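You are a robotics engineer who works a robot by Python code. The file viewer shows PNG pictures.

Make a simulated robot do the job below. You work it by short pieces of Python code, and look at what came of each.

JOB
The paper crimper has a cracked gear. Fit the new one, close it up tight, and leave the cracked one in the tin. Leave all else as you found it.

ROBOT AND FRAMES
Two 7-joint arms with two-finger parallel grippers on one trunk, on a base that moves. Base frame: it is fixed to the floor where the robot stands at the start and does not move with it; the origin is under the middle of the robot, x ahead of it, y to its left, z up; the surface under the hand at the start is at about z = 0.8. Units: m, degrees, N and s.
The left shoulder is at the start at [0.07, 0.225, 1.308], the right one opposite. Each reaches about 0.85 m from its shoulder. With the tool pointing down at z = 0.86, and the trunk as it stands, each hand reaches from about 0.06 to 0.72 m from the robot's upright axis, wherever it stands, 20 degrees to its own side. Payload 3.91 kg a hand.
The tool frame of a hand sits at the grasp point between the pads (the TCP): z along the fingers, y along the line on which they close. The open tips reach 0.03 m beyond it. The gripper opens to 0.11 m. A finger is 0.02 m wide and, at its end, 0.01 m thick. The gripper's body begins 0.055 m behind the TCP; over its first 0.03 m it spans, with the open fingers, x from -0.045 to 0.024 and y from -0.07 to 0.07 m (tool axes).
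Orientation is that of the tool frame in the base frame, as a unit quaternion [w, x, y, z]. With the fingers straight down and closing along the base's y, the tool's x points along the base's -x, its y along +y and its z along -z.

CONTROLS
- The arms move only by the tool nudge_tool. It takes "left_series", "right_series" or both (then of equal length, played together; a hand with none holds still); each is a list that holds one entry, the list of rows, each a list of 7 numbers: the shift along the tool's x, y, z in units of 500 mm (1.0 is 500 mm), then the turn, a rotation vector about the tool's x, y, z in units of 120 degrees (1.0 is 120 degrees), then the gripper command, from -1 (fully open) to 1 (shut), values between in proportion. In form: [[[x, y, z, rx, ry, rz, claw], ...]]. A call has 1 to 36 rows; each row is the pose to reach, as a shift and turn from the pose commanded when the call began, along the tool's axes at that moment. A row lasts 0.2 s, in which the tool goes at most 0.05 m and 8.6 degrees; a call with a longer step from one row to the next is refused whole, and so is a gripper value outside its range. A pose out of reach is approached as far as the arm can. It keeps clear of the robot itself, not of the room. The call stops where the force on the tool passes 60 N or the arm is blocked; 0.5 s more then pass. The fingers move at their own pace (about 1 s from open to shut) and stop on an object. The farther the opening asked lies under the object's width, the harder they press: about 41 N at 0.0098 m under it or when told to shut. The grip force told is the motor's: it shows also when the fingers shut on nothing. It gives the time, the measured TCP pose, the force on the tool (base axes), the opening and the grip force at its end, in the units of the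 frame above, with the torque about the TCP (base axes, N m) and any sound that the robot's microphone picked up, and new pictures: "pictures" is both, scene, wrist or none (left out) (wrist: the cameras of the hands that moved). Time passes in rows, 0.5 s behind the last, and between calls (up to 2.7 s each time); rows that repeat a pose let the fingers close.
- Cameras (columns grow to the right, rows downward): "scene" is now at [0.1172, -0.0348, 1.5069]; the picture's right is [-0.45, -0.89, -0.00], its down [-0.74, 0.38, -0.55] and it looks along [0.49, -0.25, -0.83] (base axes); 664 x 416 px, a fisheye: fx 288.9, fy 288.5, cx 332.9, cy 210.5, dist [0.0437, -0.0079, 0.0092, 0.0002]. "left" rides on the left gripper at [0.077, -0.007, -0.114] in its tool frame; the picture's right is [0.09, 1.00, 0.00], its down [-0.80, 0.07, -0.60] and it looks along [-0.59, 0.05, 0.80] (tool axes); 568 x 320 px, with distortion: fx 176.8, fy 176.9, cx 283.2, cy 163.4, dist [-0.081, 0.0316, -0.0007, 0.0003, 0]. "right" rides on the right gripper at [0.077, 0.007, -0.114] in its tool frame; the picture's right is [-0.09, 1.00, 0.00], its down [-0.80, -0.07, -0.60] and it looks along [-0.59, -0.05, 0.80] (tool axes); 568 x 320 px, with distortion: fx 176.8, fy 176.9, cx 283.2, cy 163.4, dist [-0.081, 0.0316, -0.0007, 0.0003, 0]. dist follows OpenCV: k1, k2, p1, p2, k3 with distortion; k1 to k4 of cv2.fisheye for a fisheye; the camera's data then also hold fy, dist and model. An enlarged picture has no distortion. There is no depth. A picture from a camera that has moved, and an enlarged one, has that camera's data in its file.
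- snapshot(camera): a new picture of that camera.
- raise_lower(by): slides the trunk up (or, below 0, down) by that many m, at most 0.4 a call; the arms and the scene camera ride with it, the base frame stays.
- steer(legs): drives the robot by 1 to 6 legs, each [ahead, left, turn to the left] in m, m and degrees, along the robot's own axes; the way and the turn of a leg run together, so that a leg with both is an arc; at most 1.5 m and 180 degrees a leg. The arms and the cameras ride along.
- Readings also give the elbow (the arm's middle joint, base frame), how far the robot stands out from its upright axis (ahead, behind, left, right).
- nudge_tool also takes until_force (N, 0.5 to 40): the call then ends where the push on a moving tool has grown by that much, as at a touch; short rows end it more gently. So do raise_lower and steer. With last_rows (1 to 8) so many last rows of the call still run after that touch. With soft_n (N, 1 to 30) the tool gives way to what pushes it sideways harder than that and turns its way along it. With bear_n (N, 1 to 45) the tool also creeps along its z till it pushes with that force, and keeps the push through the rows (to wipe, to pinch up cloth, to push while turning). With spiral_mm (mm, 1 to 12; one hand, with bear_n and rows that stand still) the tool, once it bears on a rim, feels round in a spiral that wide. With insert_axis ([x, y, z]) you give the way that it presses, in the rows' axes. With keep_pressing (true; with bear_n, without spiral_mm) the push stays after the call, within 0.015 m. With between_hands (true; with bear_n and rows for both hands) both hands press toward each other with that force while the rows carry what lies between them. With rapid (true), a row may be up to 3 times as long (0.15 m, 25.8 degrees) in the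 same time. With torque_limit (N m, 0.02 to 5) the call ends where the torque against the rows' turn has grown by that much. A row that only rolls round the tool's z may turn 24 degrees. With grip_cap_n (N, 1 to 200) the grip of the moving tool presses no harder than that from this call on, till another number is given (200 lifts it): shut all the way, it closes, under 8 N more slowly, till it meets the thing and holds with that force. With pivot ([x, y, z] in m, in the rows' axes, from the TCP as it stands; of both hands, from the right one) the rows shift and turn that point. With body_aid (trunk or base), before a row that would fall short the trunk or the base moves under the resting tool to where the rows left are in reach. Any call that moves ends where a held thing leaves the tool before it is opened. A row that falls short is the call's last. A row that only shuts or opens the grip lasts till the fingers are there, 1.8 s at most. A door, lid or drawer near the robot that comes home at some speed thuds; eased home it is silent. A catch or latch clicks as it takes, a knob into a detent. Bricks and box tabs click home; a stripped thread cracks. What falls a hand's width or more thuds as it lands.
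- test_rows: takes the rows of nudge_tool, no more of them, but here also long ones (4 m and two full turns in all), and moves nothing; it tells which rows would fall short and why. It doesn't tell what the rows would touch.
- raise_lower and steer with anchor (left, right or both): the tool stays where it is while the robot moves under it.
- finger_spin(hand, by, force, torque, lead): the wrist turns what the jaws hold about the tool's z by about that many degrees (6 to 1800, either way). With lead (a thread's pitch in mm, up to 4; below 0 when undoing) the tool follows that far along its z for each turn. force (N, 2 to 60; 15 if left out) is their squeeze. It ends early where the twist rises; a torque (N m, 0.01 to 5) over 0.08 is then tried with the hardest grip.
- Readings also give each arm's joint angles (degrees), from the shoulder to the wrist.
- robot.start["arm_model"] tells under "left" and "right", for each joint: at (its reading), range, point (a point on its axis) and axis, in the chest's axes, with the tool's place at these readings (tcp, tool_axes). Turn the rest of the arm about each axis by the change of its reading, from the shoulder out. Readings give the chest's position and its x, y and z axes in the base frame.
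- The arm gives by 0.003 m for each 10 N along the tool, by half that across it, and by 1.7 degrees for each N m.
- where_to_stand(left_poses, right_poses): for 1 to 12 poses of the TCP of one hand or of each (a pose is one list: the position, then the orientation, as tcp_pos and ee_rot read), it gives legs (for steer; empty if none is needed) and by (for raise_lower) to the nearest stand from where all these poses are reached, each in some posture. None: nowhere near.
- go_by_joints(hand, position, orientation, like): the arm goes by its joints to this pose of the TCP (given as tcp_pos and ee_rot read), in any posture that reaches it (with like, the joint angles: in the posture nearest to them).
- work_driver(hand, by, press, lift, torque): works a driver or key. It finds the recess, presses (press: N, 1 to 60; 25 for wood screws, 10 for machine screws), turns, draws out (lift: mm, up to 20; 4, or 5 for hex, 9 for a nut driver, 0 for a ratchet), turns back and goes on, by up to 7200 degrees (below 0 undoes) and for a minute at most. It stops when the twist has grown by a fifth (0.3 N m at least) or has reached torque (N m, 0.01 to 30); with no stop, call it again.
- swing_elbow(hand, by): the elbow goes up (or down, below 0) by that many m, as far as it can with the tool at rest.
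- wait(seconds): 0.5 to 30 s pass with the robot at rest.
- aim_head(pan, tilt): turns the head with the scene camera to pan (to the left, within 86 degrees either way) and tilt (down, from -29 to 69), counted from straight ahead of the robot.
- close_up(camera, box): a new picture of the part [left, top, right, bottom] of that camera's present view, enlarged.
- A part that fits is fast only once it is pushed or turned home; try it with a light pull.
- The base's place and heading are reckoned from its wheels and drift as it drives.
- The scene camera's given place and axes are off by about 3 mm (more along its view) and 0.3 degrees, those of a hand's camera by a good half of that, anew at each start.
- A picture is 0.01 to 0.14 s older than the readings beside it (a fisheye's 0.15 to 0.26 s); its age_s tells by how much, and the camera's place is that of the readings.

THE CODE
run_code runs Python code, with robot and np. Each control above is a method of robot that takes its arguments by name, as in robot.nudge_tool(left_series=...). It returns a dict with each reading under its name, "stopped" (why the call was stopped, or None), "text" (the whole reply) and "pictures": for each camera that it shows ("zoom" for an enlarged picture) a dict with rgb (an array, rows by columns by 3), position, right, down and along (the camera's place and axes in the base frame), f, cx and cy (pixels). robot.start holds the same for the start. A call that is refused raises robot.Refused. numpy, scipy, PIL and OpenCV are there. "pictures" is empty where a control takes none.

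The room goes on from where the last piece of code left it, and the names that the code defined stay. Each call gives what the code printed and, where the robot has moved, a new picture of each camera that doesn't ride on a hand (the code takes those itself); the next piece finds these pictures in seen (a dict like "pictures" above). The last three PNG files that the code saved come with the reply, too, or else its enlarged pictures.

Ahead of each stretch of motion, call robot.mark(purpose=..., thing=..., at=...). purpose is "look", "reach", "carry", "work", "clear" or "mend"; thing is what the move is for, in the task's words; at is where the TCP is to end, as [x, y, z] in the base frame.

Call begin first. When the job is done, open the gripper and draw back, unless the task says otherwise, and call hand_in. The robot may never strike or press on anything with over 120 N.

Request:
begin()

```text
The code runs in /workdir/runs/start0.
clock: 0.0
left_tcp_pos: [0.3746, 0.0214, 0.9489]
left_ee_rot: [-0.001, 0.0, 1.0, 0.001]
left_contact_force: [0.7, -0.8, 0.6]
left_ft_torque: [0.0, -0.01, 0.02]
left_grip_width: 0.11
left_grip_force: 0.0
left_joint angles: [0.2, -2.3, -31.9, 113.2, -4.6, -114.5, 36.1]
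left_elbow: [0.0879, 0.2023, 1.0062]
right_tcp_pos: [0.3714, -0.3539, 1.0751]
right_ee_rot: [-0.001, 0.0, 1.0, 0.001]
right_contact_force: [-0.6, -1.0, -0.1]
right_ft_torque: [0.0, 0.01, 0.02]
right_grip_width: 0.1102
right_grip_force: 0.0
right_joint angles: [-18.9, 115.3, 13.2, 124.9, -70.0, 15.2, 134.7]
right_elbow: [0.1314, -0.4931, 1.4273]
trunk travel left (down, up): [-0.803, 0.137]
robot x, y, heading: [0.0006, -0.0006, -0.1]
stands out: [0.427, 0.265, 0.285, 0.577]
chest position: [0.003, -0.002, 1.3096]
chest axes: [[1.0, 0.0, -0.0027], [0.0, 1.0, 0.0017], [0.0027, -0.0017, 1.0]]
head pan, tilt: [-26.9, 56.2]
at 0 s; pictures: scene
```

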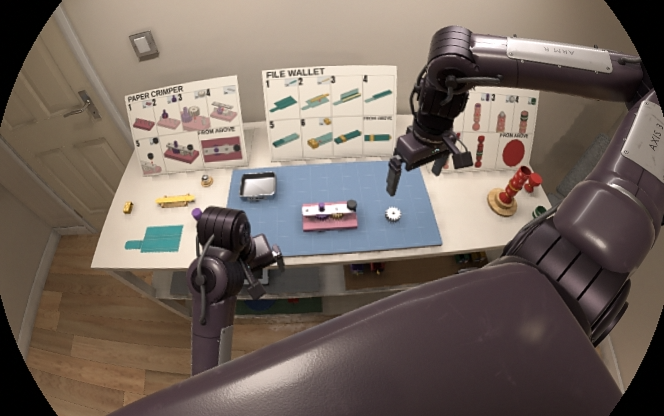

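```python
from PIL import Image
import os
def save(p,name):
    Image.fromarray(p['rgb']).save(name)
z1=robot.close_up(camera='scene',box=[120,70,260,180]); save(z1['pictures']['zoom'],'a.png')
z2=robot.close_up(camera='scene',box=[290,185,370,240]); save(z2['pictures']['zoom'],'b.png')
z3=robot.close_up(camera='scene',box=[220,150,450,270]); save(z3['pictures']['zoom'],'c.png')
print(z2['text'])
print({k:v for k,v in z2['pictures']['zoom'].items() if k!='rgb'}, z2['pictures']['zoom']['rgb'].shape)
print(robot.start.keys())
print(robot.start['arm_model'])
```

```text
8.23 times; it has an f, cx and cy of its own
{'position': array([ 0.1172, -0.0348,  1.5069]), 'right': array([-4.530e-01, -8.915e-01, -3.000e-04]), 'down': array([-0.7425,  0.3775, -0.5534]), 'along': array([ 0.4935, -0.2504, -0.8329]), 'f': 2377.9, 'cx': 355.8, 'cy': 315.4, 'age_s': 0.201} (664, 664, 3)
dict_keys(['stopped', 'text', 'clock', 'left_tcp_pos', 'left_ee_rot', 'left_contact_force', 'left_ft_torque', 'left_grip_width', 'left_grip_force', 'left_joint angles', 'left_elbow', 'right_tcp_pos', 'right_ee_rot', 'right_contact_force', 'right_ft_torque', 'right_grip_width', 'right_grip_force', 'right_joint angles', 'right_elbow', 'trunk travel left (down, up)', 'robot x, y, heading', 'stands out', 'chest position', 'chest axes', 'head pan, tilt', 'pictures', 'arm_model'])
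{'left': {'at': [0.2, -2.33, -31.9, 113.16, -4.56, -114.52, 36.07], 'range': [[-66.0, 170.0], [-23.0, 147.0], [-147.0, 147.0], [2.0, 144.0], [-84.0, 84.0], [-115.0, 115.0], [-172.0, 172.0]], 'point': [[0.0665, 0.1573, 0.0001], [0.0665, 0.2273, 0.0], [0.067, 0.2235, -0.0899], [0.0853, 0.204, -0.2992], [0.3138, 0.0655, -0.1981], [0.3688, 0.0254, -0.1666], [0.3691, 0.0252, -0.2216]], 'axis': [[0.0, -1.0, 0.0017], [1.0, 0.0, 0.0061], [-0.0061, 0.0425, 0.9991], [-0.5286, -0.8482, 0.0328], [-0.3395, 0.2467, 0.9077], [-0.5888, -0.8083, -0.0006], [-0.0045, 0.0026, 1.0]], 'slides': [False, False, False, False, False, False, False], 'tcp': [0.3697, 0.0249, -0.3566], 'tool_axes': [[-1.0, 0.0, -0.0045], [0.0001, 1.0, -0.0026], [0.0045, -0.0026, -1.0]]}, 'right': {'at': [-18.86, 115.35, 13.21, 124.87, -69.99, 15.22, 134.72], 'range': [[-66.0, 170.0], [-23.0, 147.0], [-147.0, 147.0], [2.0, 144.0], [-84.0, 84.0], [-115.0, 115.0], [-172.0, 172.0]], 'point': [[0.0665, -0.1527, 0.0006], [0.0665, -0.2227, 0.0008], [0.0788, -0.304, 0.0374], [0.1274, -0.4917, 0.1206], [0.3497, -0.3354, 0.0323], [0.3639, -0.3496, -0.04], [0.3641, -0.3497, -0.095]], 'axis': [[0.0, -1.0, 0.0017], [-0.9472, 0.0006, 0.3207], [0.1373, -0.903, 0.4071], [0.0657, 0.4184, 0.9059], [0.6777, -0.685, 0.2672], [0.7106, 0.7036, 0.0013], [0.0043, -0.0025, -1.0]], 'slides': [False, False, False, False, False, False, False], 'tcp': [0.3647, -0.3501, -0.23], 'tool_axes': [[-1.0, 0.0002, -0.0043], [0.0002, 1.0, -0.0025], [0.0043, -0.0025, -1.0]]}}
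at 0 s; pictures: a.png, b.png, c.png
```

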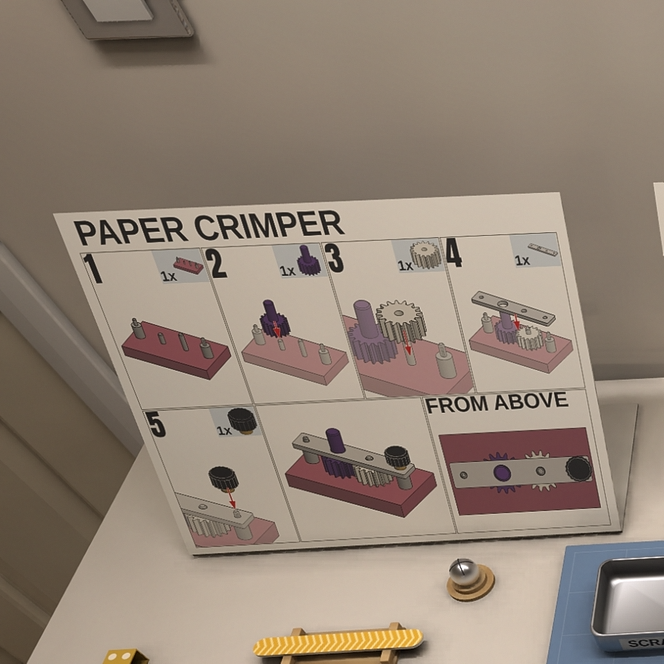

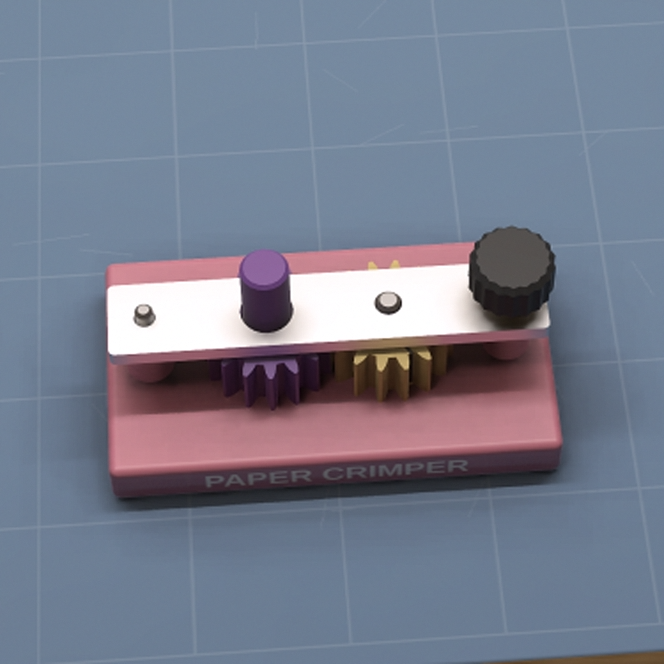

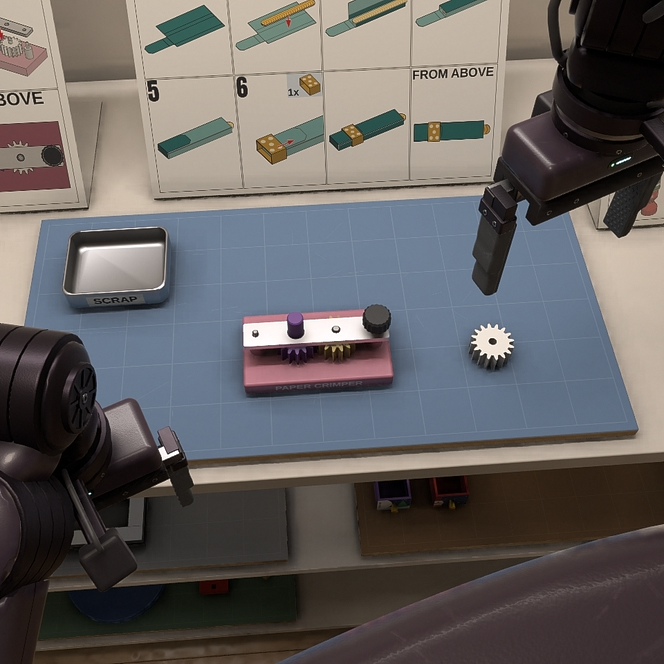

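```python
z1=robot.close_up(camera='scene',box=[128,92,188,137]); save(z1['pictures']['zoom'],'a.png')
z2=robot.close_up(camera='scene',box=[178,85,242,135]); save(z2['pictures']['zoom'],'b.png')
z3=robot.close_up(camera='scene',box=[135,128,205,178]); save(z3['pictures']['zoom'],'c.png')
```

```text
at 0 s; pictures: a.png, b.png, c.png
```

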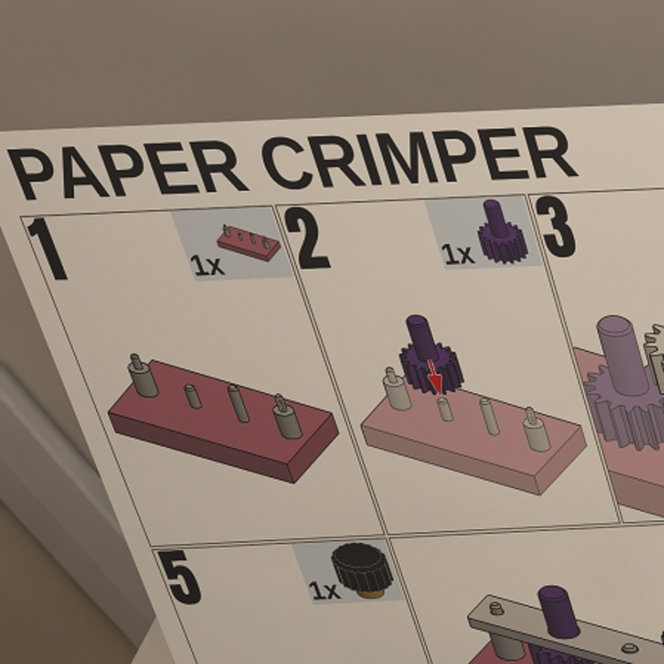

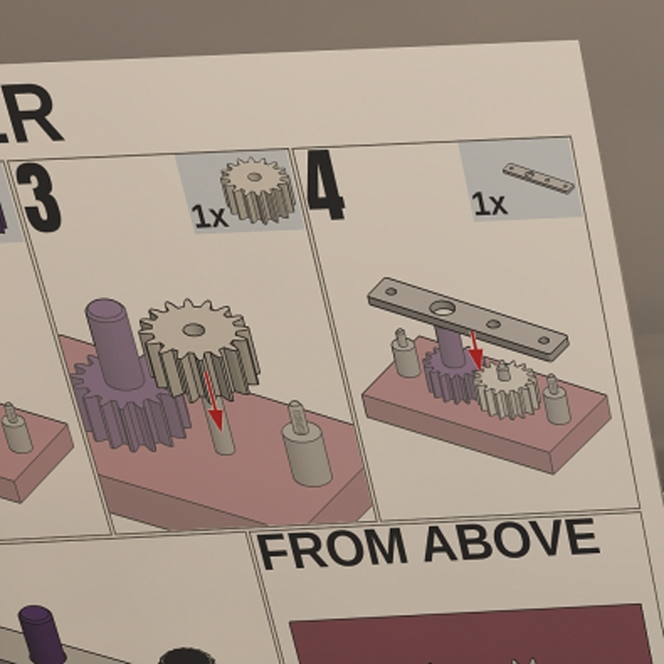

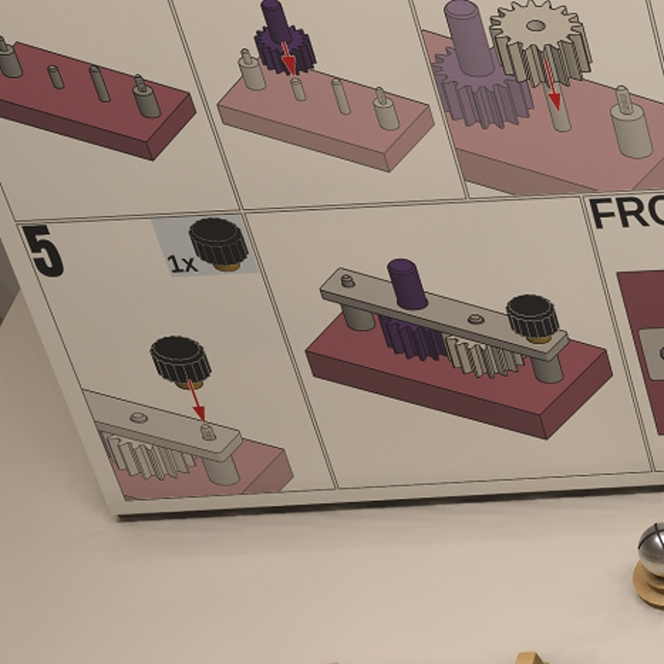

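```python
l=robot.snapshot(camera='left'); save(l['pictures']['left'],'a.png')
r=robot.snapshot(camera='right'); save(r['pictures']['right'],'b.png')
z3=robot.close_up(camera='scene',box=[373,194,413,234]); save(z3['pictures']['zoom'],'c.png')
print({k:v for k,v in r['pictures']['right'].items() if k!='rgb'})
print({k:v for k,v in l['pictures']['left'].items() if k!='rgb'})
print({k:v for k,v in z3['pictures']['zoom'].items() if k!='rgb'})
print({k:v for k,v in robot.start['pictures']['scene'].items() if k!='rgb'})
```

```text
{'position': array([ 0.2949, -0.3479,  1.1883]), 'right': array([8.90e-02, 9.96e-01, 1.00e-04]), 'down': array([ 0.8013, -0.0717,  0.594 ]), 'along': array([ 0.5916, -0.0528, -0.8045]), 'f': 176.8, 'cx': 283.2, 'cy': 163.4, 'fy': 176.9, 'dist': array([-0.081 ,  0.0316, -0.0007,  0.0003,  0.    ]), 'model': 'radial', 'age_s': 0.022}
{'position': array([0.2973, 0.0138, 1.0639]), 'right': array([-0.0865,  0.9962,  0.0013]), 'down': array([0.802 , 0.069 , 0.5932]), 'along': array([ 0.5909,  0.0523, -0.805 ]), 'f': 176.8, 'cx': 283.2, 'cy': 163.4, 'fy': 176.9, 'dist': array([-0.081 ,  0.0316, -0.0007,  0.0003,  0.    ]), 'model': 'radial', 'age_s': 0.05}
{'position': array([ 0.1172, -0.0348,  1.5069]), 'right': array([-4.530e-01, -8.915e-01, -3.000e-04]), 'down': array([-0.7425,  0.3775, -0.5534]), 'along': array([ 0.4935, -0.2504, -0.8329]), 'f': 2477.0, 'cx': -192.7, 'cy': 300.9, 'age_s': 0.201}
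{'position': array([ 0.1172, -0.0348,  1.5069]), 'right': array([-4.530e-01, -8.915e-01, -3.000e-04]), 'down': array([-0.7425,  0.3775, -0.5534]), 'along': array([ 0.4935, -0.2504, -0.8329]), 'f': 288.9, 'cx': 332.9, 'cy': 210.5, 'fy': 288.5, 'dist': array([ 0.0437, -0.0079,  0.0092,  0.0002]), 'model': 'fisheye', 'age_s': 0.201}
at 0 s; pictures: a.png, b.png, c.png
```

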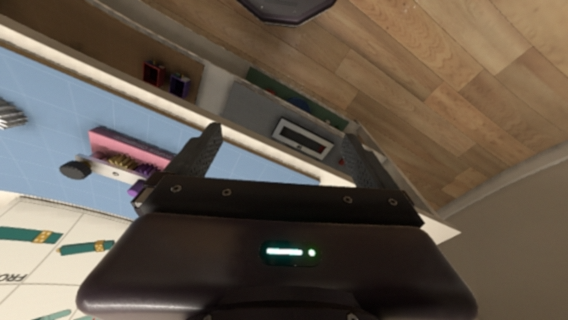

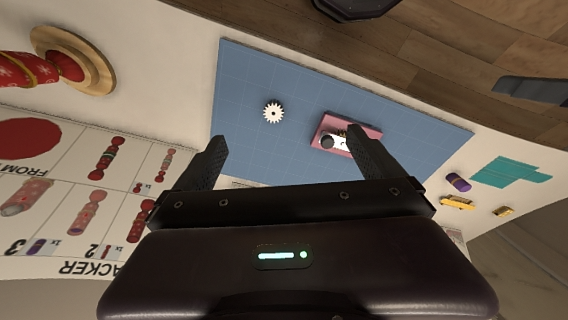

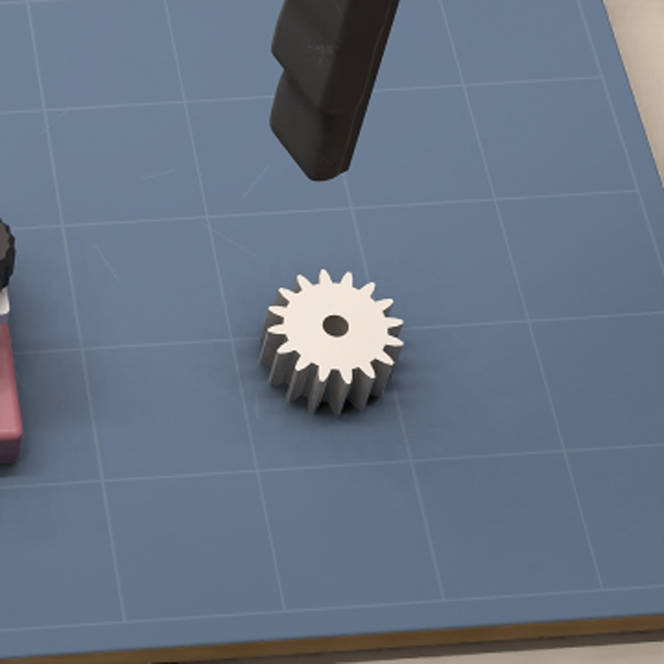

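```python
P={}
def zoom(cam,box,name,fn=None):
    z=robot.close_up(camera=cam,box=box)['pictures']['zoom']; P[name]=z
    save(z,(fn or name)+'.png'); return z
zoom('right',[305,95,385,175],'r0c')
zoom('right',[250,90,296,136],'r0g')
zoom('left',[55,115,175,215],'l0c')
for k in P: print(k,P[k]['rgb'].shape,P[k]['f'],P[k]['cx'],P[k]['cy'],P[k]['along'])
```

```text
r0c (319, 568, 3) 683.4 38.4 272.8 [ 0.5916 -0.0528 -0.8045]
r0g (319, 568, 3) 1200.8 354.4 505.5 [ 0.5916 -0.0528 -0.8045]
l0c (319, 568, 3) 535.4 813.7 153.8 [ 0.5909  0.0523 -0.805 ]
at 0 s; pictures: r0c.png, r0g.png, l0c.png
```

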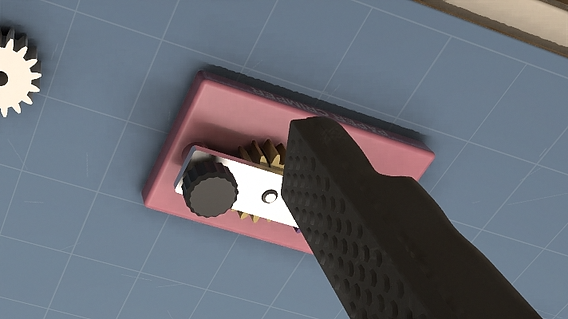

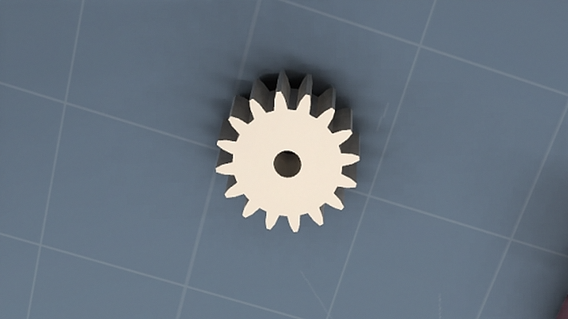

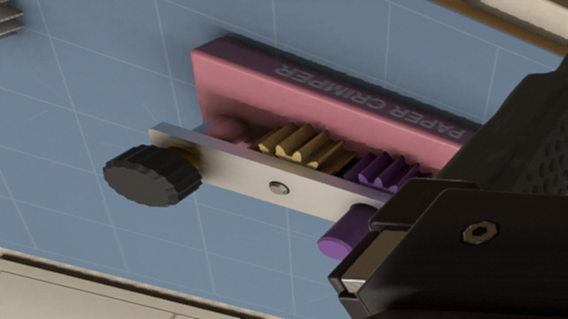

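```python
import cv2
from scipy.spatial.transform import Rotation as Rot
from scipy.optimize import least_squares
def ray(p,u,v):
    d=p['along']+p['right']*(u-p['cx'])/p['f']+p['down']*(v-p['cy'])/p['f']
    return np.array(p['position']),d/np.linalg.norm(d)
def proj(p,X):
    M=np.array([p['right'],p['down'],p['along']]).T
    c=np.linalg.solve(M,(np.atleast_2d(X)-p['position']).T).T
    r=np.c_[p['cx']+p['f']*c[:,0]/c[:,2],p['cy']+p['f']*c[:,1]/c[:,2]]
    return r[0] if np.ndim(X)==1 else r
def onz(p,u,v,z):
    o,d=ray(p,u,v); return o+d*(z-o[2])/d[2]
def tri(obs):
    A=np.zeros((3,3));b=np.zeros(3)
    for p,u,v in obs:
        o,d=ray(p,u,v);M=np.eye(3)-np.outer(d,d);A+=M;b+=M@o
    X=np.linalg.solve(A,b)
    return X,[np.round(1000*np.linalg.norm(np.cross(X-ray(*o)[0],ray(*o)[1])),1) for o in obs]
np.set_printoptions(precision=4,suppress=True)
zoom('scene',[298,184,362,240],'s0c')
zoom('scene',[373,194,413,234],'s0g')
zoom('right',[318,122,358,160],'r0n')
zoom('left',[58,135,148,200],'l0n')
def show(name,box=None,s=2,fn=None,pts=None,grid=True):
    im=P[name]['rgb'] if isinstance(name,str) else name
    if box is None: box=[0,0,im.shape[1],im.shape[0]]
    c=cv2.resize(np.ascontiguousarray(im[box[1]:box[3],box[0]:box[2]]),None,fx=s,fy=s,interpolation=cv2.INTER_CUBIC)
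    if pts is not None:
        for q in pts:
            cv2.circle(c,(int(round((q[0]-box[0]+.5)*s-.5)),int(round((q[1]-box[1]+.5)*s-.5))),1,(0,255,0),-1)
    Image.fromarray(c).save((fn or name+'_s')+'.png')
show('s0c',s=2,box=[0,150,664,560]);show('r0n');show('l0n')
```

```text
at 0 s; pictures: s0c_s.png, r0n_s.png, l0n_s.png
```

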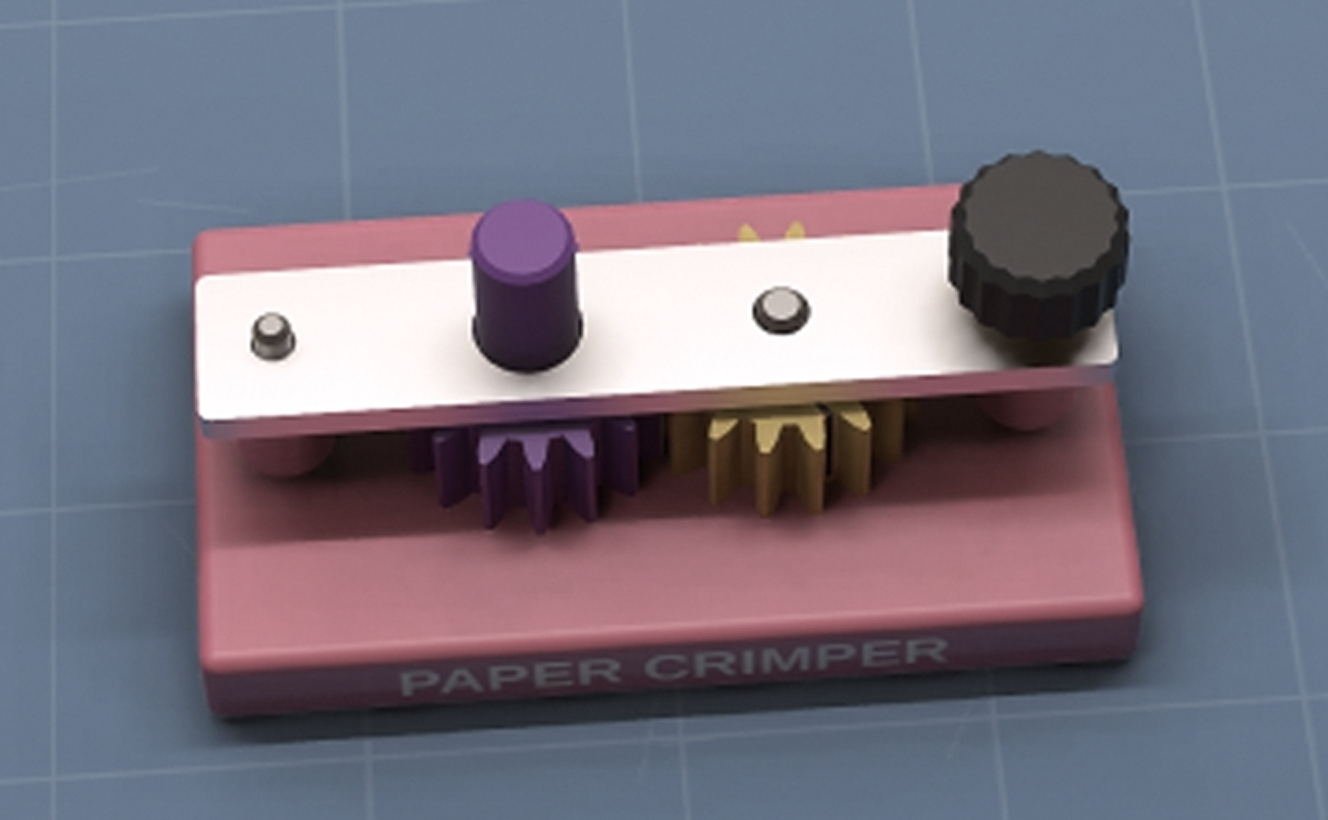

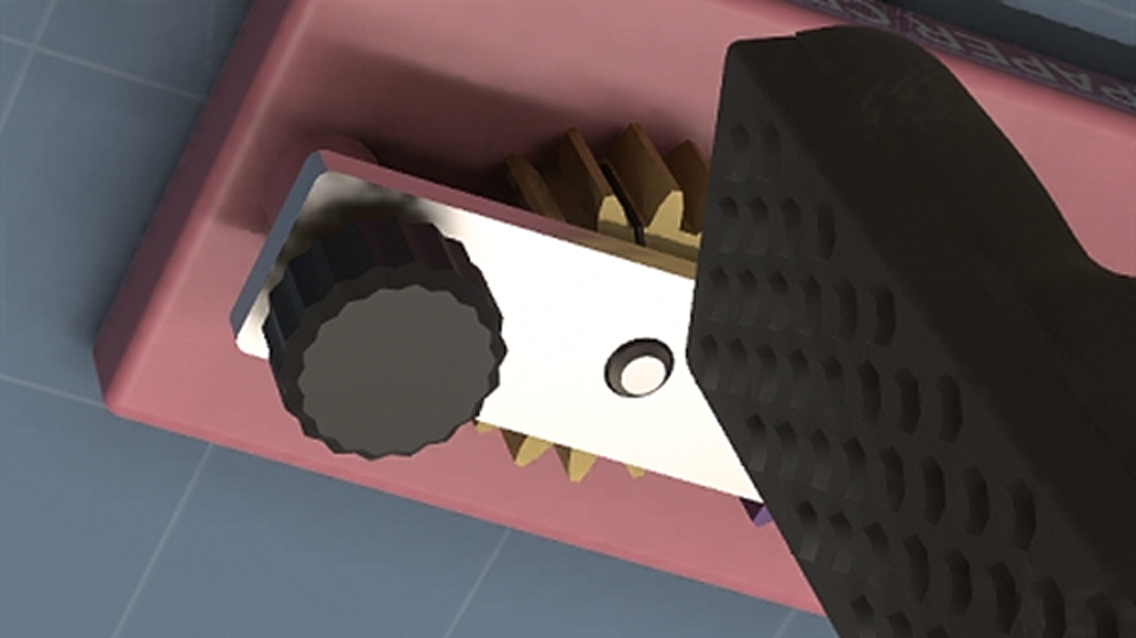

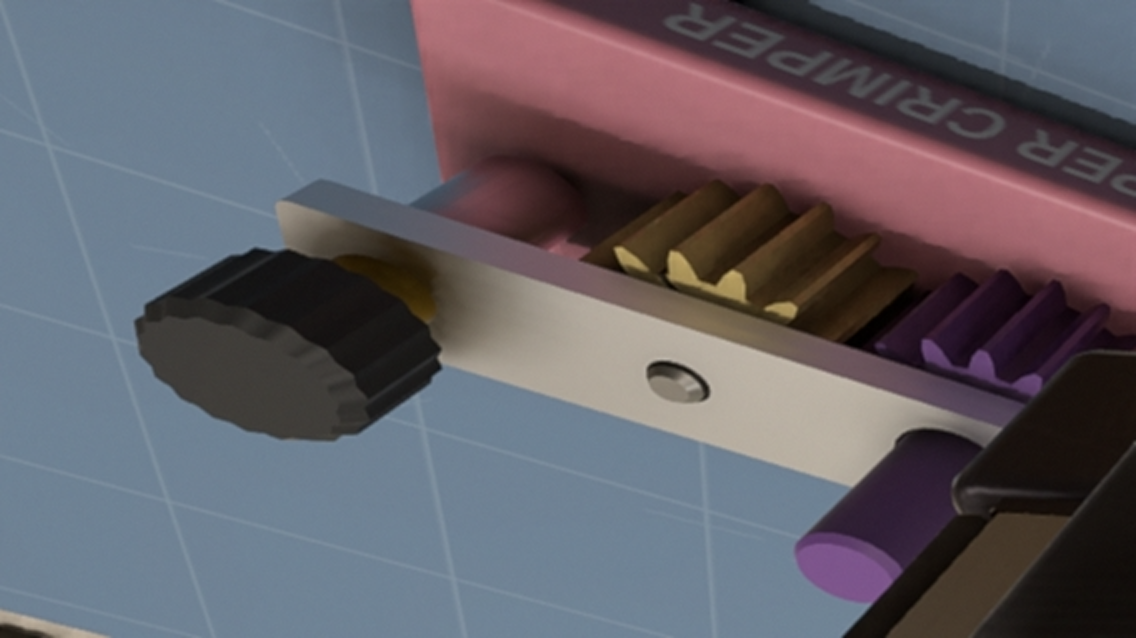

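```python
def S(u,v): return (P['s0c'],(u+.5)/2-.5,(v+.5)/2-.5+150)
def R_(u,v): return (P['r0n'],(u+.5)/2-.5,(v+.5)/2-.5)
def L_(u,v): return (P['l0n'],(u+.5)/2-.5,(v+.5)/2-.5)
print('nut top',tri([S(1039,217),R_(395,372),L_(240,377)]))
print('  SR',tri([S(1039,217),R_(395,372)]),'RL',tri([R_(395,372),L_(240,377)]))
print('pin top',tri([S(781,303),R_(642,374),L_(672,386)]))
print('  SR',tri([S(781,303),R_(642,374)]),'RL',tri([R_(642,374),L_(672,386)]))
print('purple top',tri([S(523,237),L_(844,573)]))
print('bar corner',tri([S(1117,361),R_(322,168),L_(274,200)]))
print('gear top',tri([(P['s0g'],335.5,325.5),(P['r0g'],287,164)]))
print('base top corner FR',tri([S(1141,601),(P['r0c'],203,79),(P['l0c'],191,50)]))
print('yellow tooth',tri([S(861,429),R_(610,196),L_(619,247)]))
print('yellow tooth',tri([S(817,447),R_(677,192),L_(674,251)]))
print('yellow tooth bot',tri([S(817,515),R_(633,124),L_(767,184)]))
```

```text
nut top (array([ 0.4807, -0.2757,  0.8809]), [np.float64(4.2), np.float64(1.4), np.float64(4.0)])
  SR (array([ 0.4799, -0.2753,  0.8861]), [np.float64(2.1), np.float64(2.1)]) RL (array([ 0.4787, -0.2747,  0.88  ]), [np.float64(2.1), np.float64(2.1)])
pin top (array([ 0.4965, -0.2392,  0.8605]), [np.float64(4.4), np.float64(1.6), np.float64(3.9)])
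  SR (array([ 0.4951, -0.2392,  0.8663]), [np.float64(2.3), np.float64(2.3)]) RL (array([ 0.4944, -0.238 ,  0.8596]), [np.float64(1.9), np.float64(1.9)])
purple top (array([ 0.5172, -0.2071,  0.8776]), [np.float64(2.8), np.float64(2.8)])
bar corner (array([ 0.4639, -0.2813,  0.8595]), [np.float64(4.2), np.float64(1.4), np.float64(3.7)])
gear top (array([ 0.4222, -0.3786,  0.847 ]), [np.float64(1.5), np.float64(1.5)])
base top corner FR (array([ 0.4374, -0.2729,  0.8308]), [np.float64(5.0), np.float64(1.5), np.float64(4.0)])
yellow tooth (array([ 0.4748, -0.2428,  0.852 ]), [np.float64(4.2), np.float64(1.1), np.float64(3.9)])
yellow tooth (array([ 0.4748, -0.2347,  0.8522]), [np.float64(4.3), np.float64(1.3), np.float64(3.9)])
yellow tooth bot (array([ 0.4747, -0.2348,  0.8324]), [np.float64(4.1), np.float64(1.2), np.float64(3.7)])
at 0 s; pictures: none, as the robot has not moved
```

```python
def ortho(p,z,x0,y0,ang,W,H,res):
    # image: right = along crimper (u), up = away (v)
    ca,sa=np.cos(ang),np.sin(ang)
    eu=np.array([ca,sa,0]);ev=np.array([-sa,ca,0])
    uu,vv=np.meshgrid((np.arange(W)-W/2)*res,-(np.arange(H)-H/2)*res)
    X=np.array([x0,y0,z])+uu[...,None]*eu+vv[...,None]*ev
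    q=proj(p,X.reshape(-1,3)).reshape(H,W,2).astype(np.float32)
    return cv2.remap(p['rgb'],q[...,0],q[...,1],cv2.INTER_CUBIC)
zoom('scene',[225,150,335,260],'s0L');zoom('scene',[330,150,445,260],'s0R')
zoom('right',[205,30,345,125],'r0A');zoom('right',[205,100,345,190],'r0B');zoom('right',[330,80,480,185],'r0C')
zoom('left',[0,45,190,215],'l0A')
ang=np.radians(-115)
for n,ks in (('a',['s0L','s0R']),('b',['r0A','r0B','r0C']),('c',['l0A'])):
    ims=[ortho(P[k],0.818,0.5,-0.22,ang,1200,700,0.0005) for k in ks]
    Image.fromarray(np.max(ims,axis=0)).save(n+'.png')
```

```text
at 0 s; pictures: a.png, b.png, c.png
```

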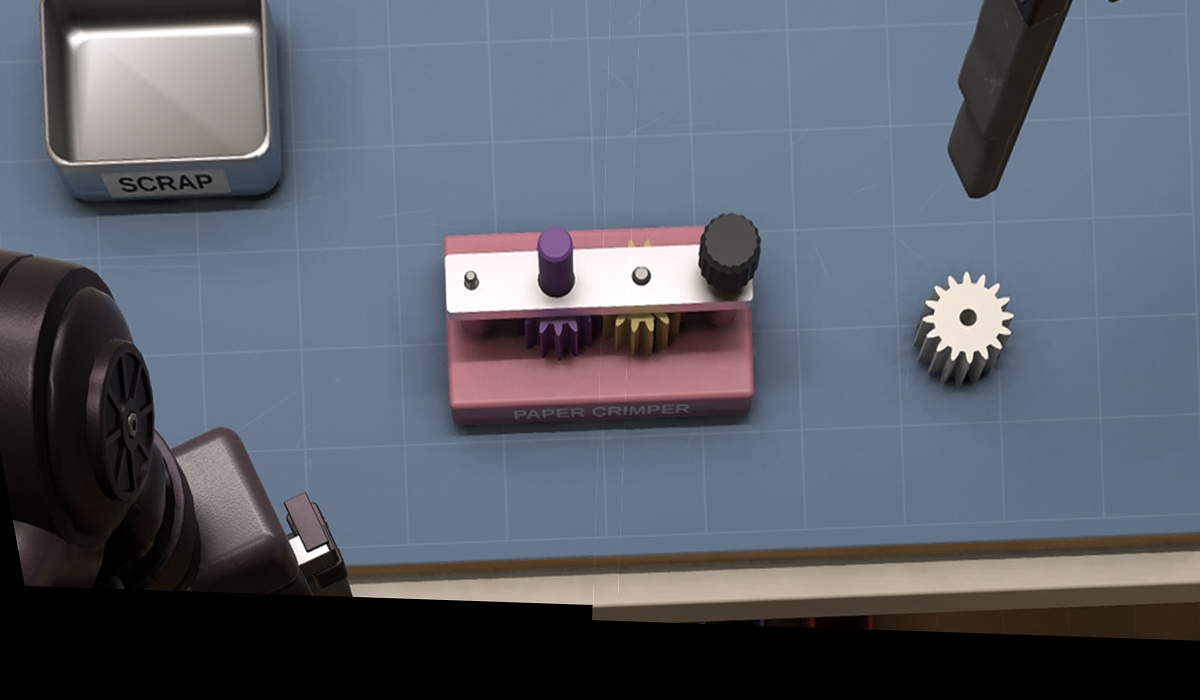

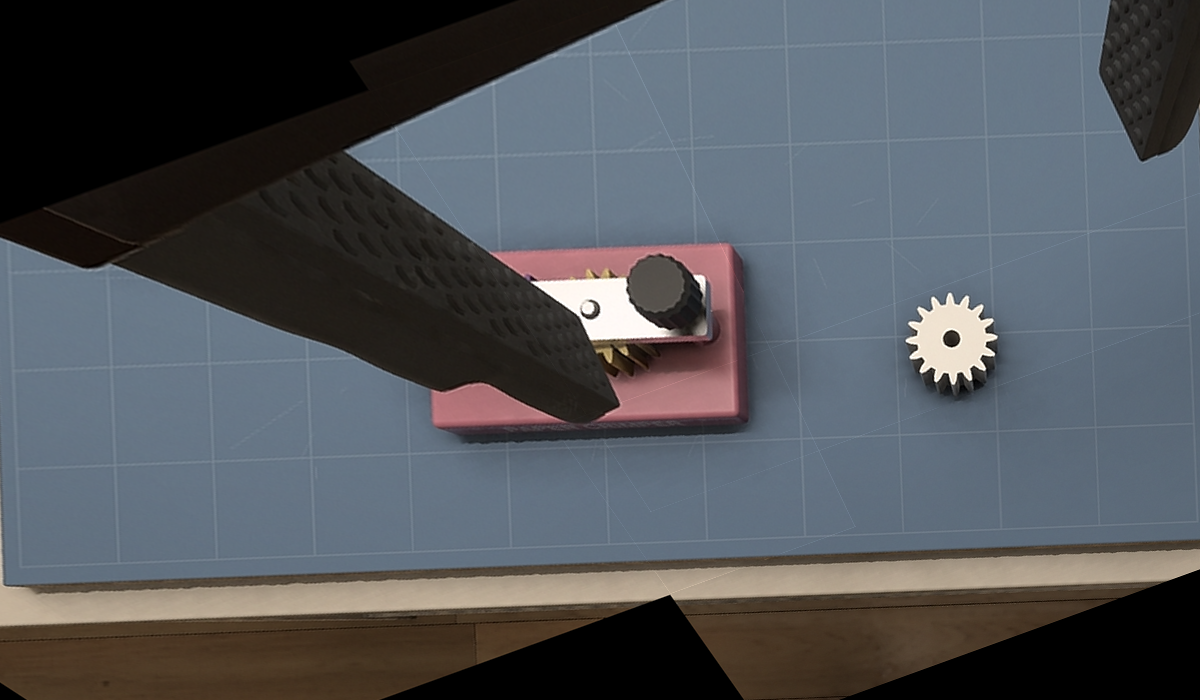

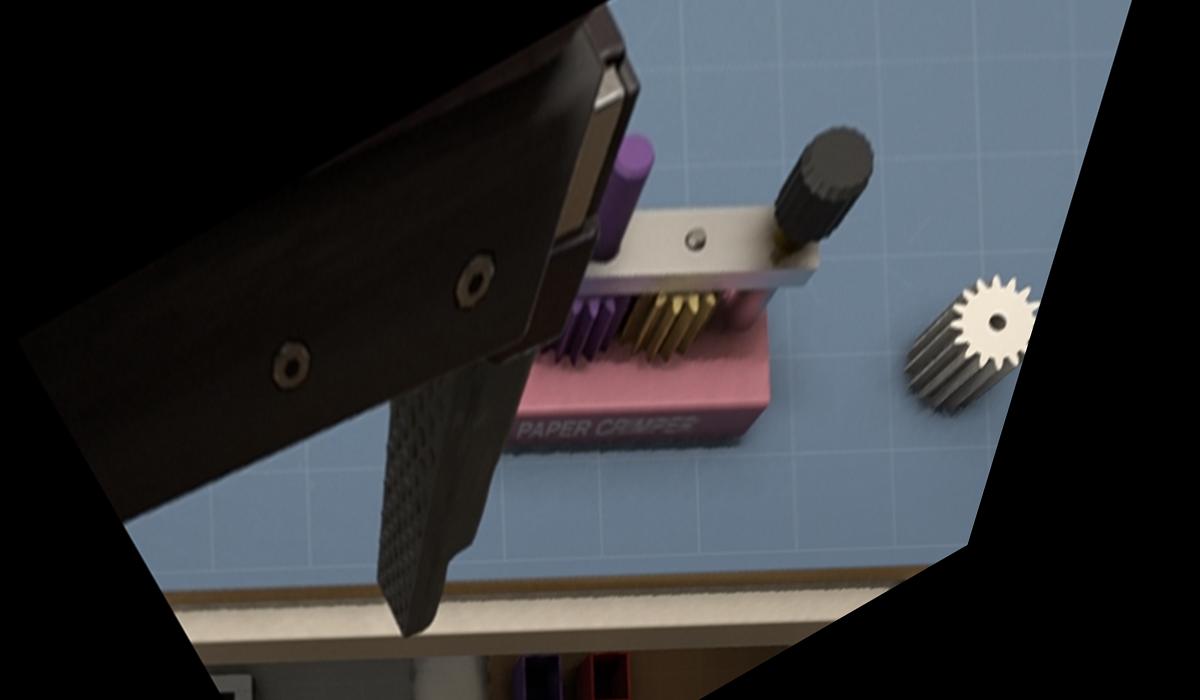

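```python
from scipy import ndimage as ndi
def T_(R,t):
    T=np.eye(4);T[:3,:3]=R;T[:3,3]=t;return T
def Rz(d): return Rot.from_euler('z',d,degrees=True).as_matrix()
def camT(p):
    M=np.array([p['right'],p['down'],p['along']]).T
    U,_,Vt=np.linalg.svd(M); return T_(U@Vt,p['position'])
def withT(p,T):
    q=dict(p);q['position']=T[:3,3].copy();q['right']=T[:3,0].copy();q['down']=T[:3,1].copy();q['along']=T[:3,2].copy();return q
def dT(x): return T_(Rot.from_rotvec(x[3:6]).as_matrix(),x[:3])
inv=np.linalg.inv
def ap(T,X): return np.asarray(X)@T[:3,:3].T+T[:3,3]
def samp(p,X,ch=None):
    sh=X.shape[:-1];q=proj(p,X.reshape(-1,3))
    im=p['rgb'].astype(np.float32);H,W=im.shape[:2]
    dep=(X.reshape(-1,3)-p['position'])@p['along']
    ok=(q[:,0]>1)&(q[:,0]<W-2)&(q[:,1]>1)&(q[:,1]<H-2)&(dep>0)
    out=np.stack([ndi.map_coordinates(im[...,c],[q[:,1],q[:,0]],order=1) for c in range(3)],-1)
    out[~ok]=np.nan
    return out.reshape(*sh,3)
def gridpts(p,w):
    ds=np.arange(-w-0.002,w+0.002+1e-9,0.0001);al=np.linspace(-0.004,0.004,17)
    cs=[]
    for ax in (0,1):
        for i in (range(-5,6) if ax==0 else range(0,6)):
            for j in (range(-1,6) if ax==0 else range(-6,6)):
                for k in (0.009,0.02,0.03,0.041):
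                    c=np.zeros(3);c[ax]=0.05*i;c[1-ax]=0.05*j+k;cs.append((ax,c))
    C=np.array([c for _,c in cs]);q=proj(p,C);H,W=p['rgb'].shape[:2]
    cs=[c for c,qq in zip(cs,q) if 0<qq[0]<W and 0<qq[1]<H]
    if not cs: return []
    E=np.eye(3)
    X=np.array([c+ds[:,None,None]*E[ax]+al[None,:,None]*E[1-ax] for ax,c in cs])
    V=samp(p,X);out=[]
    for (ax,c),v in zip(cs,V):
        if np.isnan(v).any(): continue
        if not ((v[...,2]>v[...,0]+8)&(v[...,1]>v[...,0])).all(): continue
        g=v.mean(axis=(1,2));g=g-np.polyval(np.polyfit(ds,g,1),ds)
        g=ndi.gaussian_filter1d(g,3);g-=np.median(g)
        k=np.argmax(g)
        if abs(ds[k])>w or g[k]<2.5: continue
        lo,hi=max(k-10,0),k+11;ww=np.clip(g[lo:hi]-0.4*g[k],0,None)
        d=(ww*ds[lo:hi]).sum()/ww.sum()
        u,vv=proj(p,c+d*E[ax])
        out.append([(u-p['cx'])/p['f'],(vv-p['cy'])/p['f'],ax,c[ax]])
    return out
def gridres(T,D):
    d=np.c_[D[:,:2],np.ones(len(D))]@T[:3,:3].T
    X=T[:3,3]+d*(-T[2,3]/d[:,2:3])
    return X[np.arange(len(D)),D[:,2].astype(int)]-D[:,3]
def gridfit(names,T0,ws=(0.008,0.002),verbose=True):
    T=T0.copy()
    for w in ws:
        D=np.array(sum([gridpts(withT(P[n],T),w) for n in names],[]))
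        r=least_squares(lambda x:gridres(T@dT(x),D)*1000,np.zeros(6),loss='soft_l1',f_scale=0.1,x_scale=0.001)
        T=T@dT(r.x)
    e=gridres(T,D)*1000
    if verbose:
        cov=inv(r.jac.T@r.jac)*(1.5*np.median(abs(e)))**2
        print(names,len(D),'med err mm',np.median(abs(e)).round(3),'sd',np.sqrt(np.diag(cov))*1000)
    return T,D
eu=np.array([np.cos(ang),np.sin(ang),0]);ev=np.array([-np.sin(ang),np.cos(ang),0])
o=np.array([0.5,-0.22,0.811])+eu*0.002+ev*(-0.045)
BM=T_(Rz(-112.7),o)   # mat -> base
CM={};GD={}
for key,ks in (('s0',['s0L','s0R']),('r0',['r0A','r0B','r0C']),('l0',['l0A','l0c'])):
    CM[key],GD[key]=gridfit(ks,inv(BM)@camT(P[ks[0]]))
    B=camT(P[ks[0]])@inv(CM[key]);print(key,B[:3,3],Rot.from_matrix(B[:3,:3]).as_euler('zyx',degrees=True))
```

```text
['s0L', 's0R'] 385 med err mm 0.033 sd [0.0632 0.0586 0.0241 0.0674 0.0725 0.0182]
s0 [ 0.4621 -0.2038  0.8138] [-112.834    -0.2308   -0.314 ]
['r0A', 'r0B', 'r0C'] 406 med err mm 0.025 sd [0.0172 0.0276 0.0109 0.06   0.0368 0.0155]
r0 [ 0.4586 -0.1992  0.811 ] [-112.7924    0.0298   -0.0156]
['l0A', 'l0c'] 246 med err mm 0.085 sd [0.0599 0.0883 0.119  0.1623 0.1947 0.1491]
l0 [ 0.455  -0.2018  0.8113] [-113.1315    0.1168   -0.0611]
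at 0 s; pictures: none, as the robot has not moved
```

```python
def M(n): return withT(P[n],CM[n[:2]] if n[:2] in CM and '_' not in n else CM[n.split('_')[0]])
def S(u,v): return (M('s0c'),(u+.5)/2-.5,(v+.5)/2-.5+150)
def R_(u,v): return (M('r0n'),(u+.5)/2-.5,(v+.5)/2-.5)
def L_(u,v): return (M('l0n'),(u+.5)/2-.5,(v+.5)/2-.5)
def pt(n,o):
    X,e=tri(o);print(n,(X*1000).round(1),[float(x) for x in e]);return X
nut=pt('nut top',[S(1039,217),R_(395,372),L_(240,377)])
pin=pt('pin top',[S(781,303),R_(642,374),L_(672,386)])
pur=pt('purple top',[S(523,237),L_(844,573)])
pt('bar corner',[S(1117,361),R_(322,168),L_(274,200)])
pt('bar corner bot',[R_(318,150),L_(320,180)])
gear=pt('gear top',[(M('s0g'),335.5,325.5),(M('r0g'),287,164)])
pt('base top corner FR',[S(1141,601),(M('r0c'),203,79),(M('l0c'),191,50)])
pt('base top corner BR',[R_(112,412),(M('r0c'),146,205)])
pt('yellow tooth',[S(861,429),R_(610,196),L_(619,247)])
pt('yellow tooth',[S(817,447),R_(677,192),L_(674,251)])
pt('yellow tooth bot',[S(817,515),R_(633,124),L_(767,184)])
pt('purple tooth',[S(589,456),L_(929,341)])
pt('purple tooth',[S(536,469),L_(981,351)])
def om(n,z,x0=0,y0=0.05,W=1200,H=500,res=0.00015): return ortho(M(n),z,x0,y0,0,W,H,res)
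Image.fromarray(np.vstack([om('s0c',0.048,H=400),om('r0n',0.048,H=400),om('l0n',0.048,H=400)])).save('a.png')
Image.fromarray(np.hstack([om('s0g',gear[2],gear[0],gear[1],600,600,0.0001),om('r0g',gear[2],gear[0],gear[1],600,600,0.0001)])).save('b.png')
```

```text
nut top [59.5 50.4 66.9] [0.2, 0.3, 0.3]
pin top [19.5 50.7 46.5] [0.3, 0.2, 0.3]
purple top [-20.2  50.4  70. ] [0.1, 0.1]
bar corner [71.2 37.1 45.2] [0.1, 0.1, 0.2]
bar corner bot [70.4 37.4 39.1] [0.1, 0.1]
gear top [179.5  40.4  20.3] [0.2, 0.2]
base top corner FR [73.9  9.5 16.3] [0.6, 0.6, 0.2]
base top corner BR [200.7 -93.4 377.2] [0.0, 0.0]
yellow tooth [31.3 32.1 37.9] [0.5, 0.2, 0.3]
yellow tooth [23.8 29.  38.1] [0.1, 0.1, 0.2]
yellow tooth bot [24.  29.  18.2] [0.2, 0.2, 0.1]
purple tooth [-12.1  30.6  37.6] [0.2, 0.2]
purple tooth [-20.4  28.1  38.4] [0.1, 0.1]
at 0 s; pictures: a.png, b.png
```

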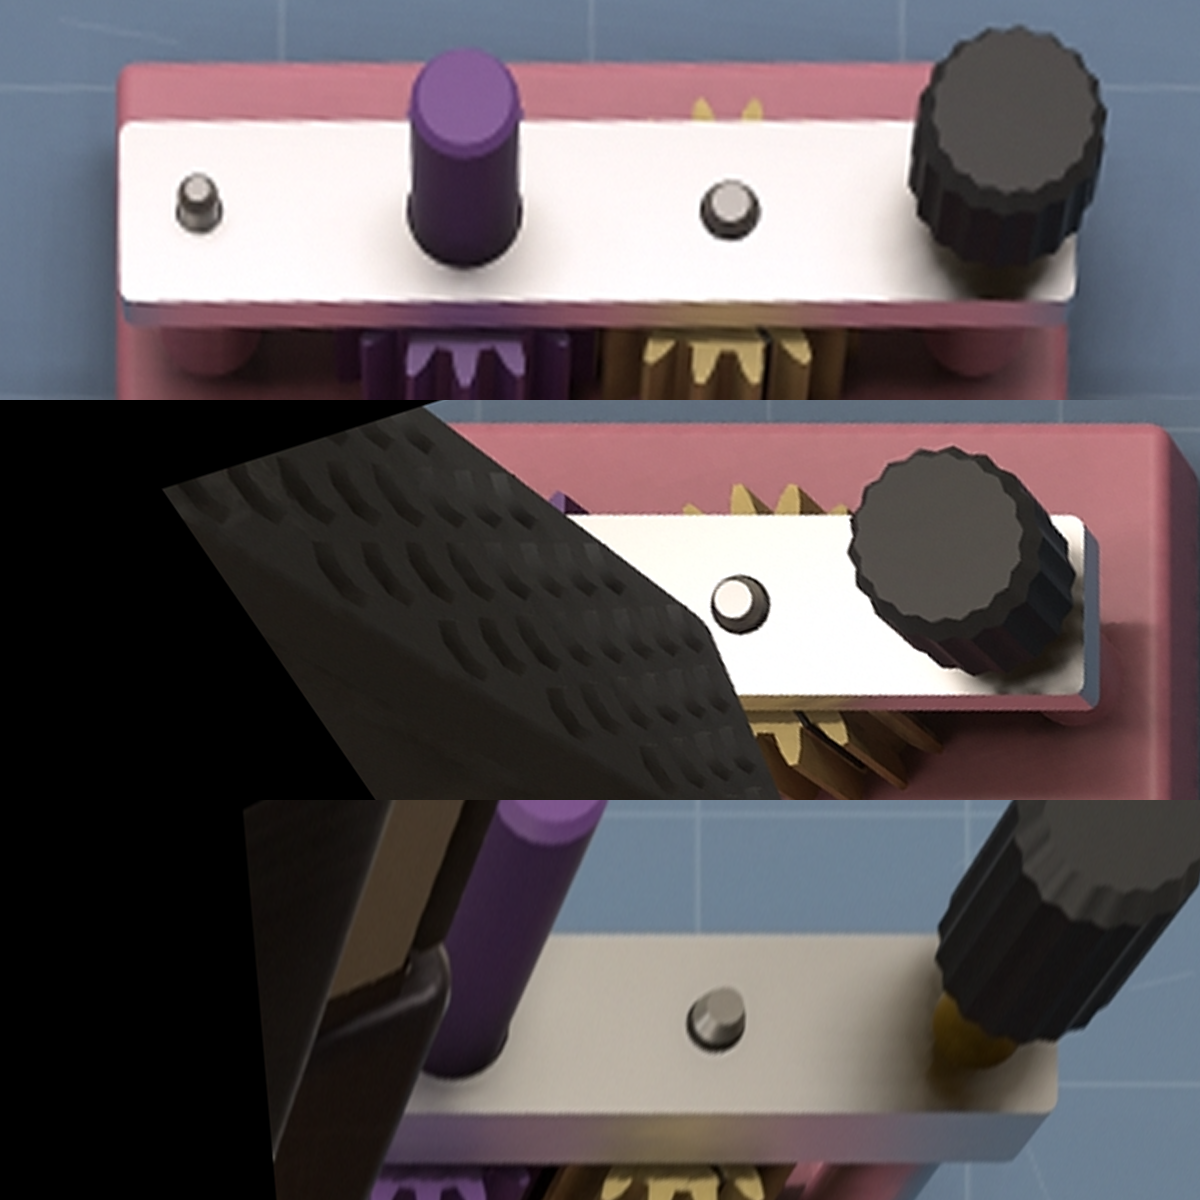

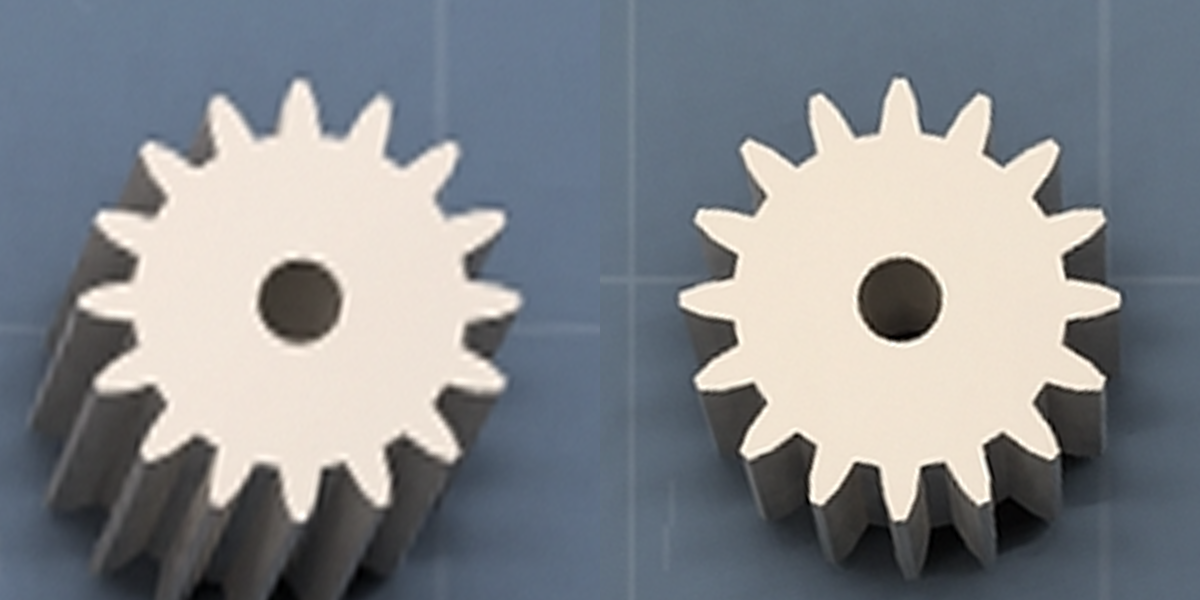

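```python
zoom('right',[185,125,250,185],'r0f1');zoom('right',[330,115,395,175],'r0f2')
zoom('left',[175,115,240,175],'l0f1');zoom('left',[325,125,390,185],'l0f2')
show(np.hstack([P['r0f1']['rgb'][:,110:460],P['r0f2']['rgb'][:,110:460]]).astype(float).__mul__(2).clip(0,255).astype(np.uint8),s=2,fn='a')
show(np.hstack([P['l0f1']['rgb'][:,110:460],P['l0f2']['rgb'][:,110:460]]).astype(float).__mul__(2).clip(0,255).astype(np.uint8),s=2,fn='b')
zoom('scene',[380,150,430,200],'s0f',fn='c')
def q2R(q): return Rot.from_quat([q[1],q[2],q[3],q[0]]).as_matrix()
def R2q(R): q=Rot.from_matrix(R).as_quat(); return [float(q[3]),float(q[0]),float(q[1]),float(q[2])]
def tcpT(r,h): return T_(q2R(r[h+'_ee_rot']),np.array(r[h+'_tcp_pos']))
print(robot.start['right_tcp_pos'],robot.start['right_ee_rot'],robot.start['left_ee_rot'])
for h,n in (('right','r0f1'),('left','l0f1')):
    print(inv(tcpT(robot.start,h))@camT(P[n]))
print(r.keys(), r['text'])
```

```text
[0.3714, -0.3539, 1.0751] [-0.001, 0.0, 1.0, 0.001] [-0.001, 0.0, 1.0, 0.001]
[[-0.089  -0.8001 -0.5932  0.0767]
 [ 0.996  -0.0705 -0.0544  0.0062]
 [ 0.0017 -0.5957  0.8032 -0.113 ]
 [ 0.      0.      0.      1.    ]]
[[ 0.0865 -0.8009 -0.5925  0.0775]
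 [ 0.9962  0.0701  0.0507 -0.0074]
 [ 0.0009 -0.5947  0.8039 -0.1149]
 [ 0.      0.      0.      1.    ]]
dict_keys(['stopped', 'text', 'taken', 'pictures']) taken
at 0 s; pictures: a.png, b.png, c.png
```

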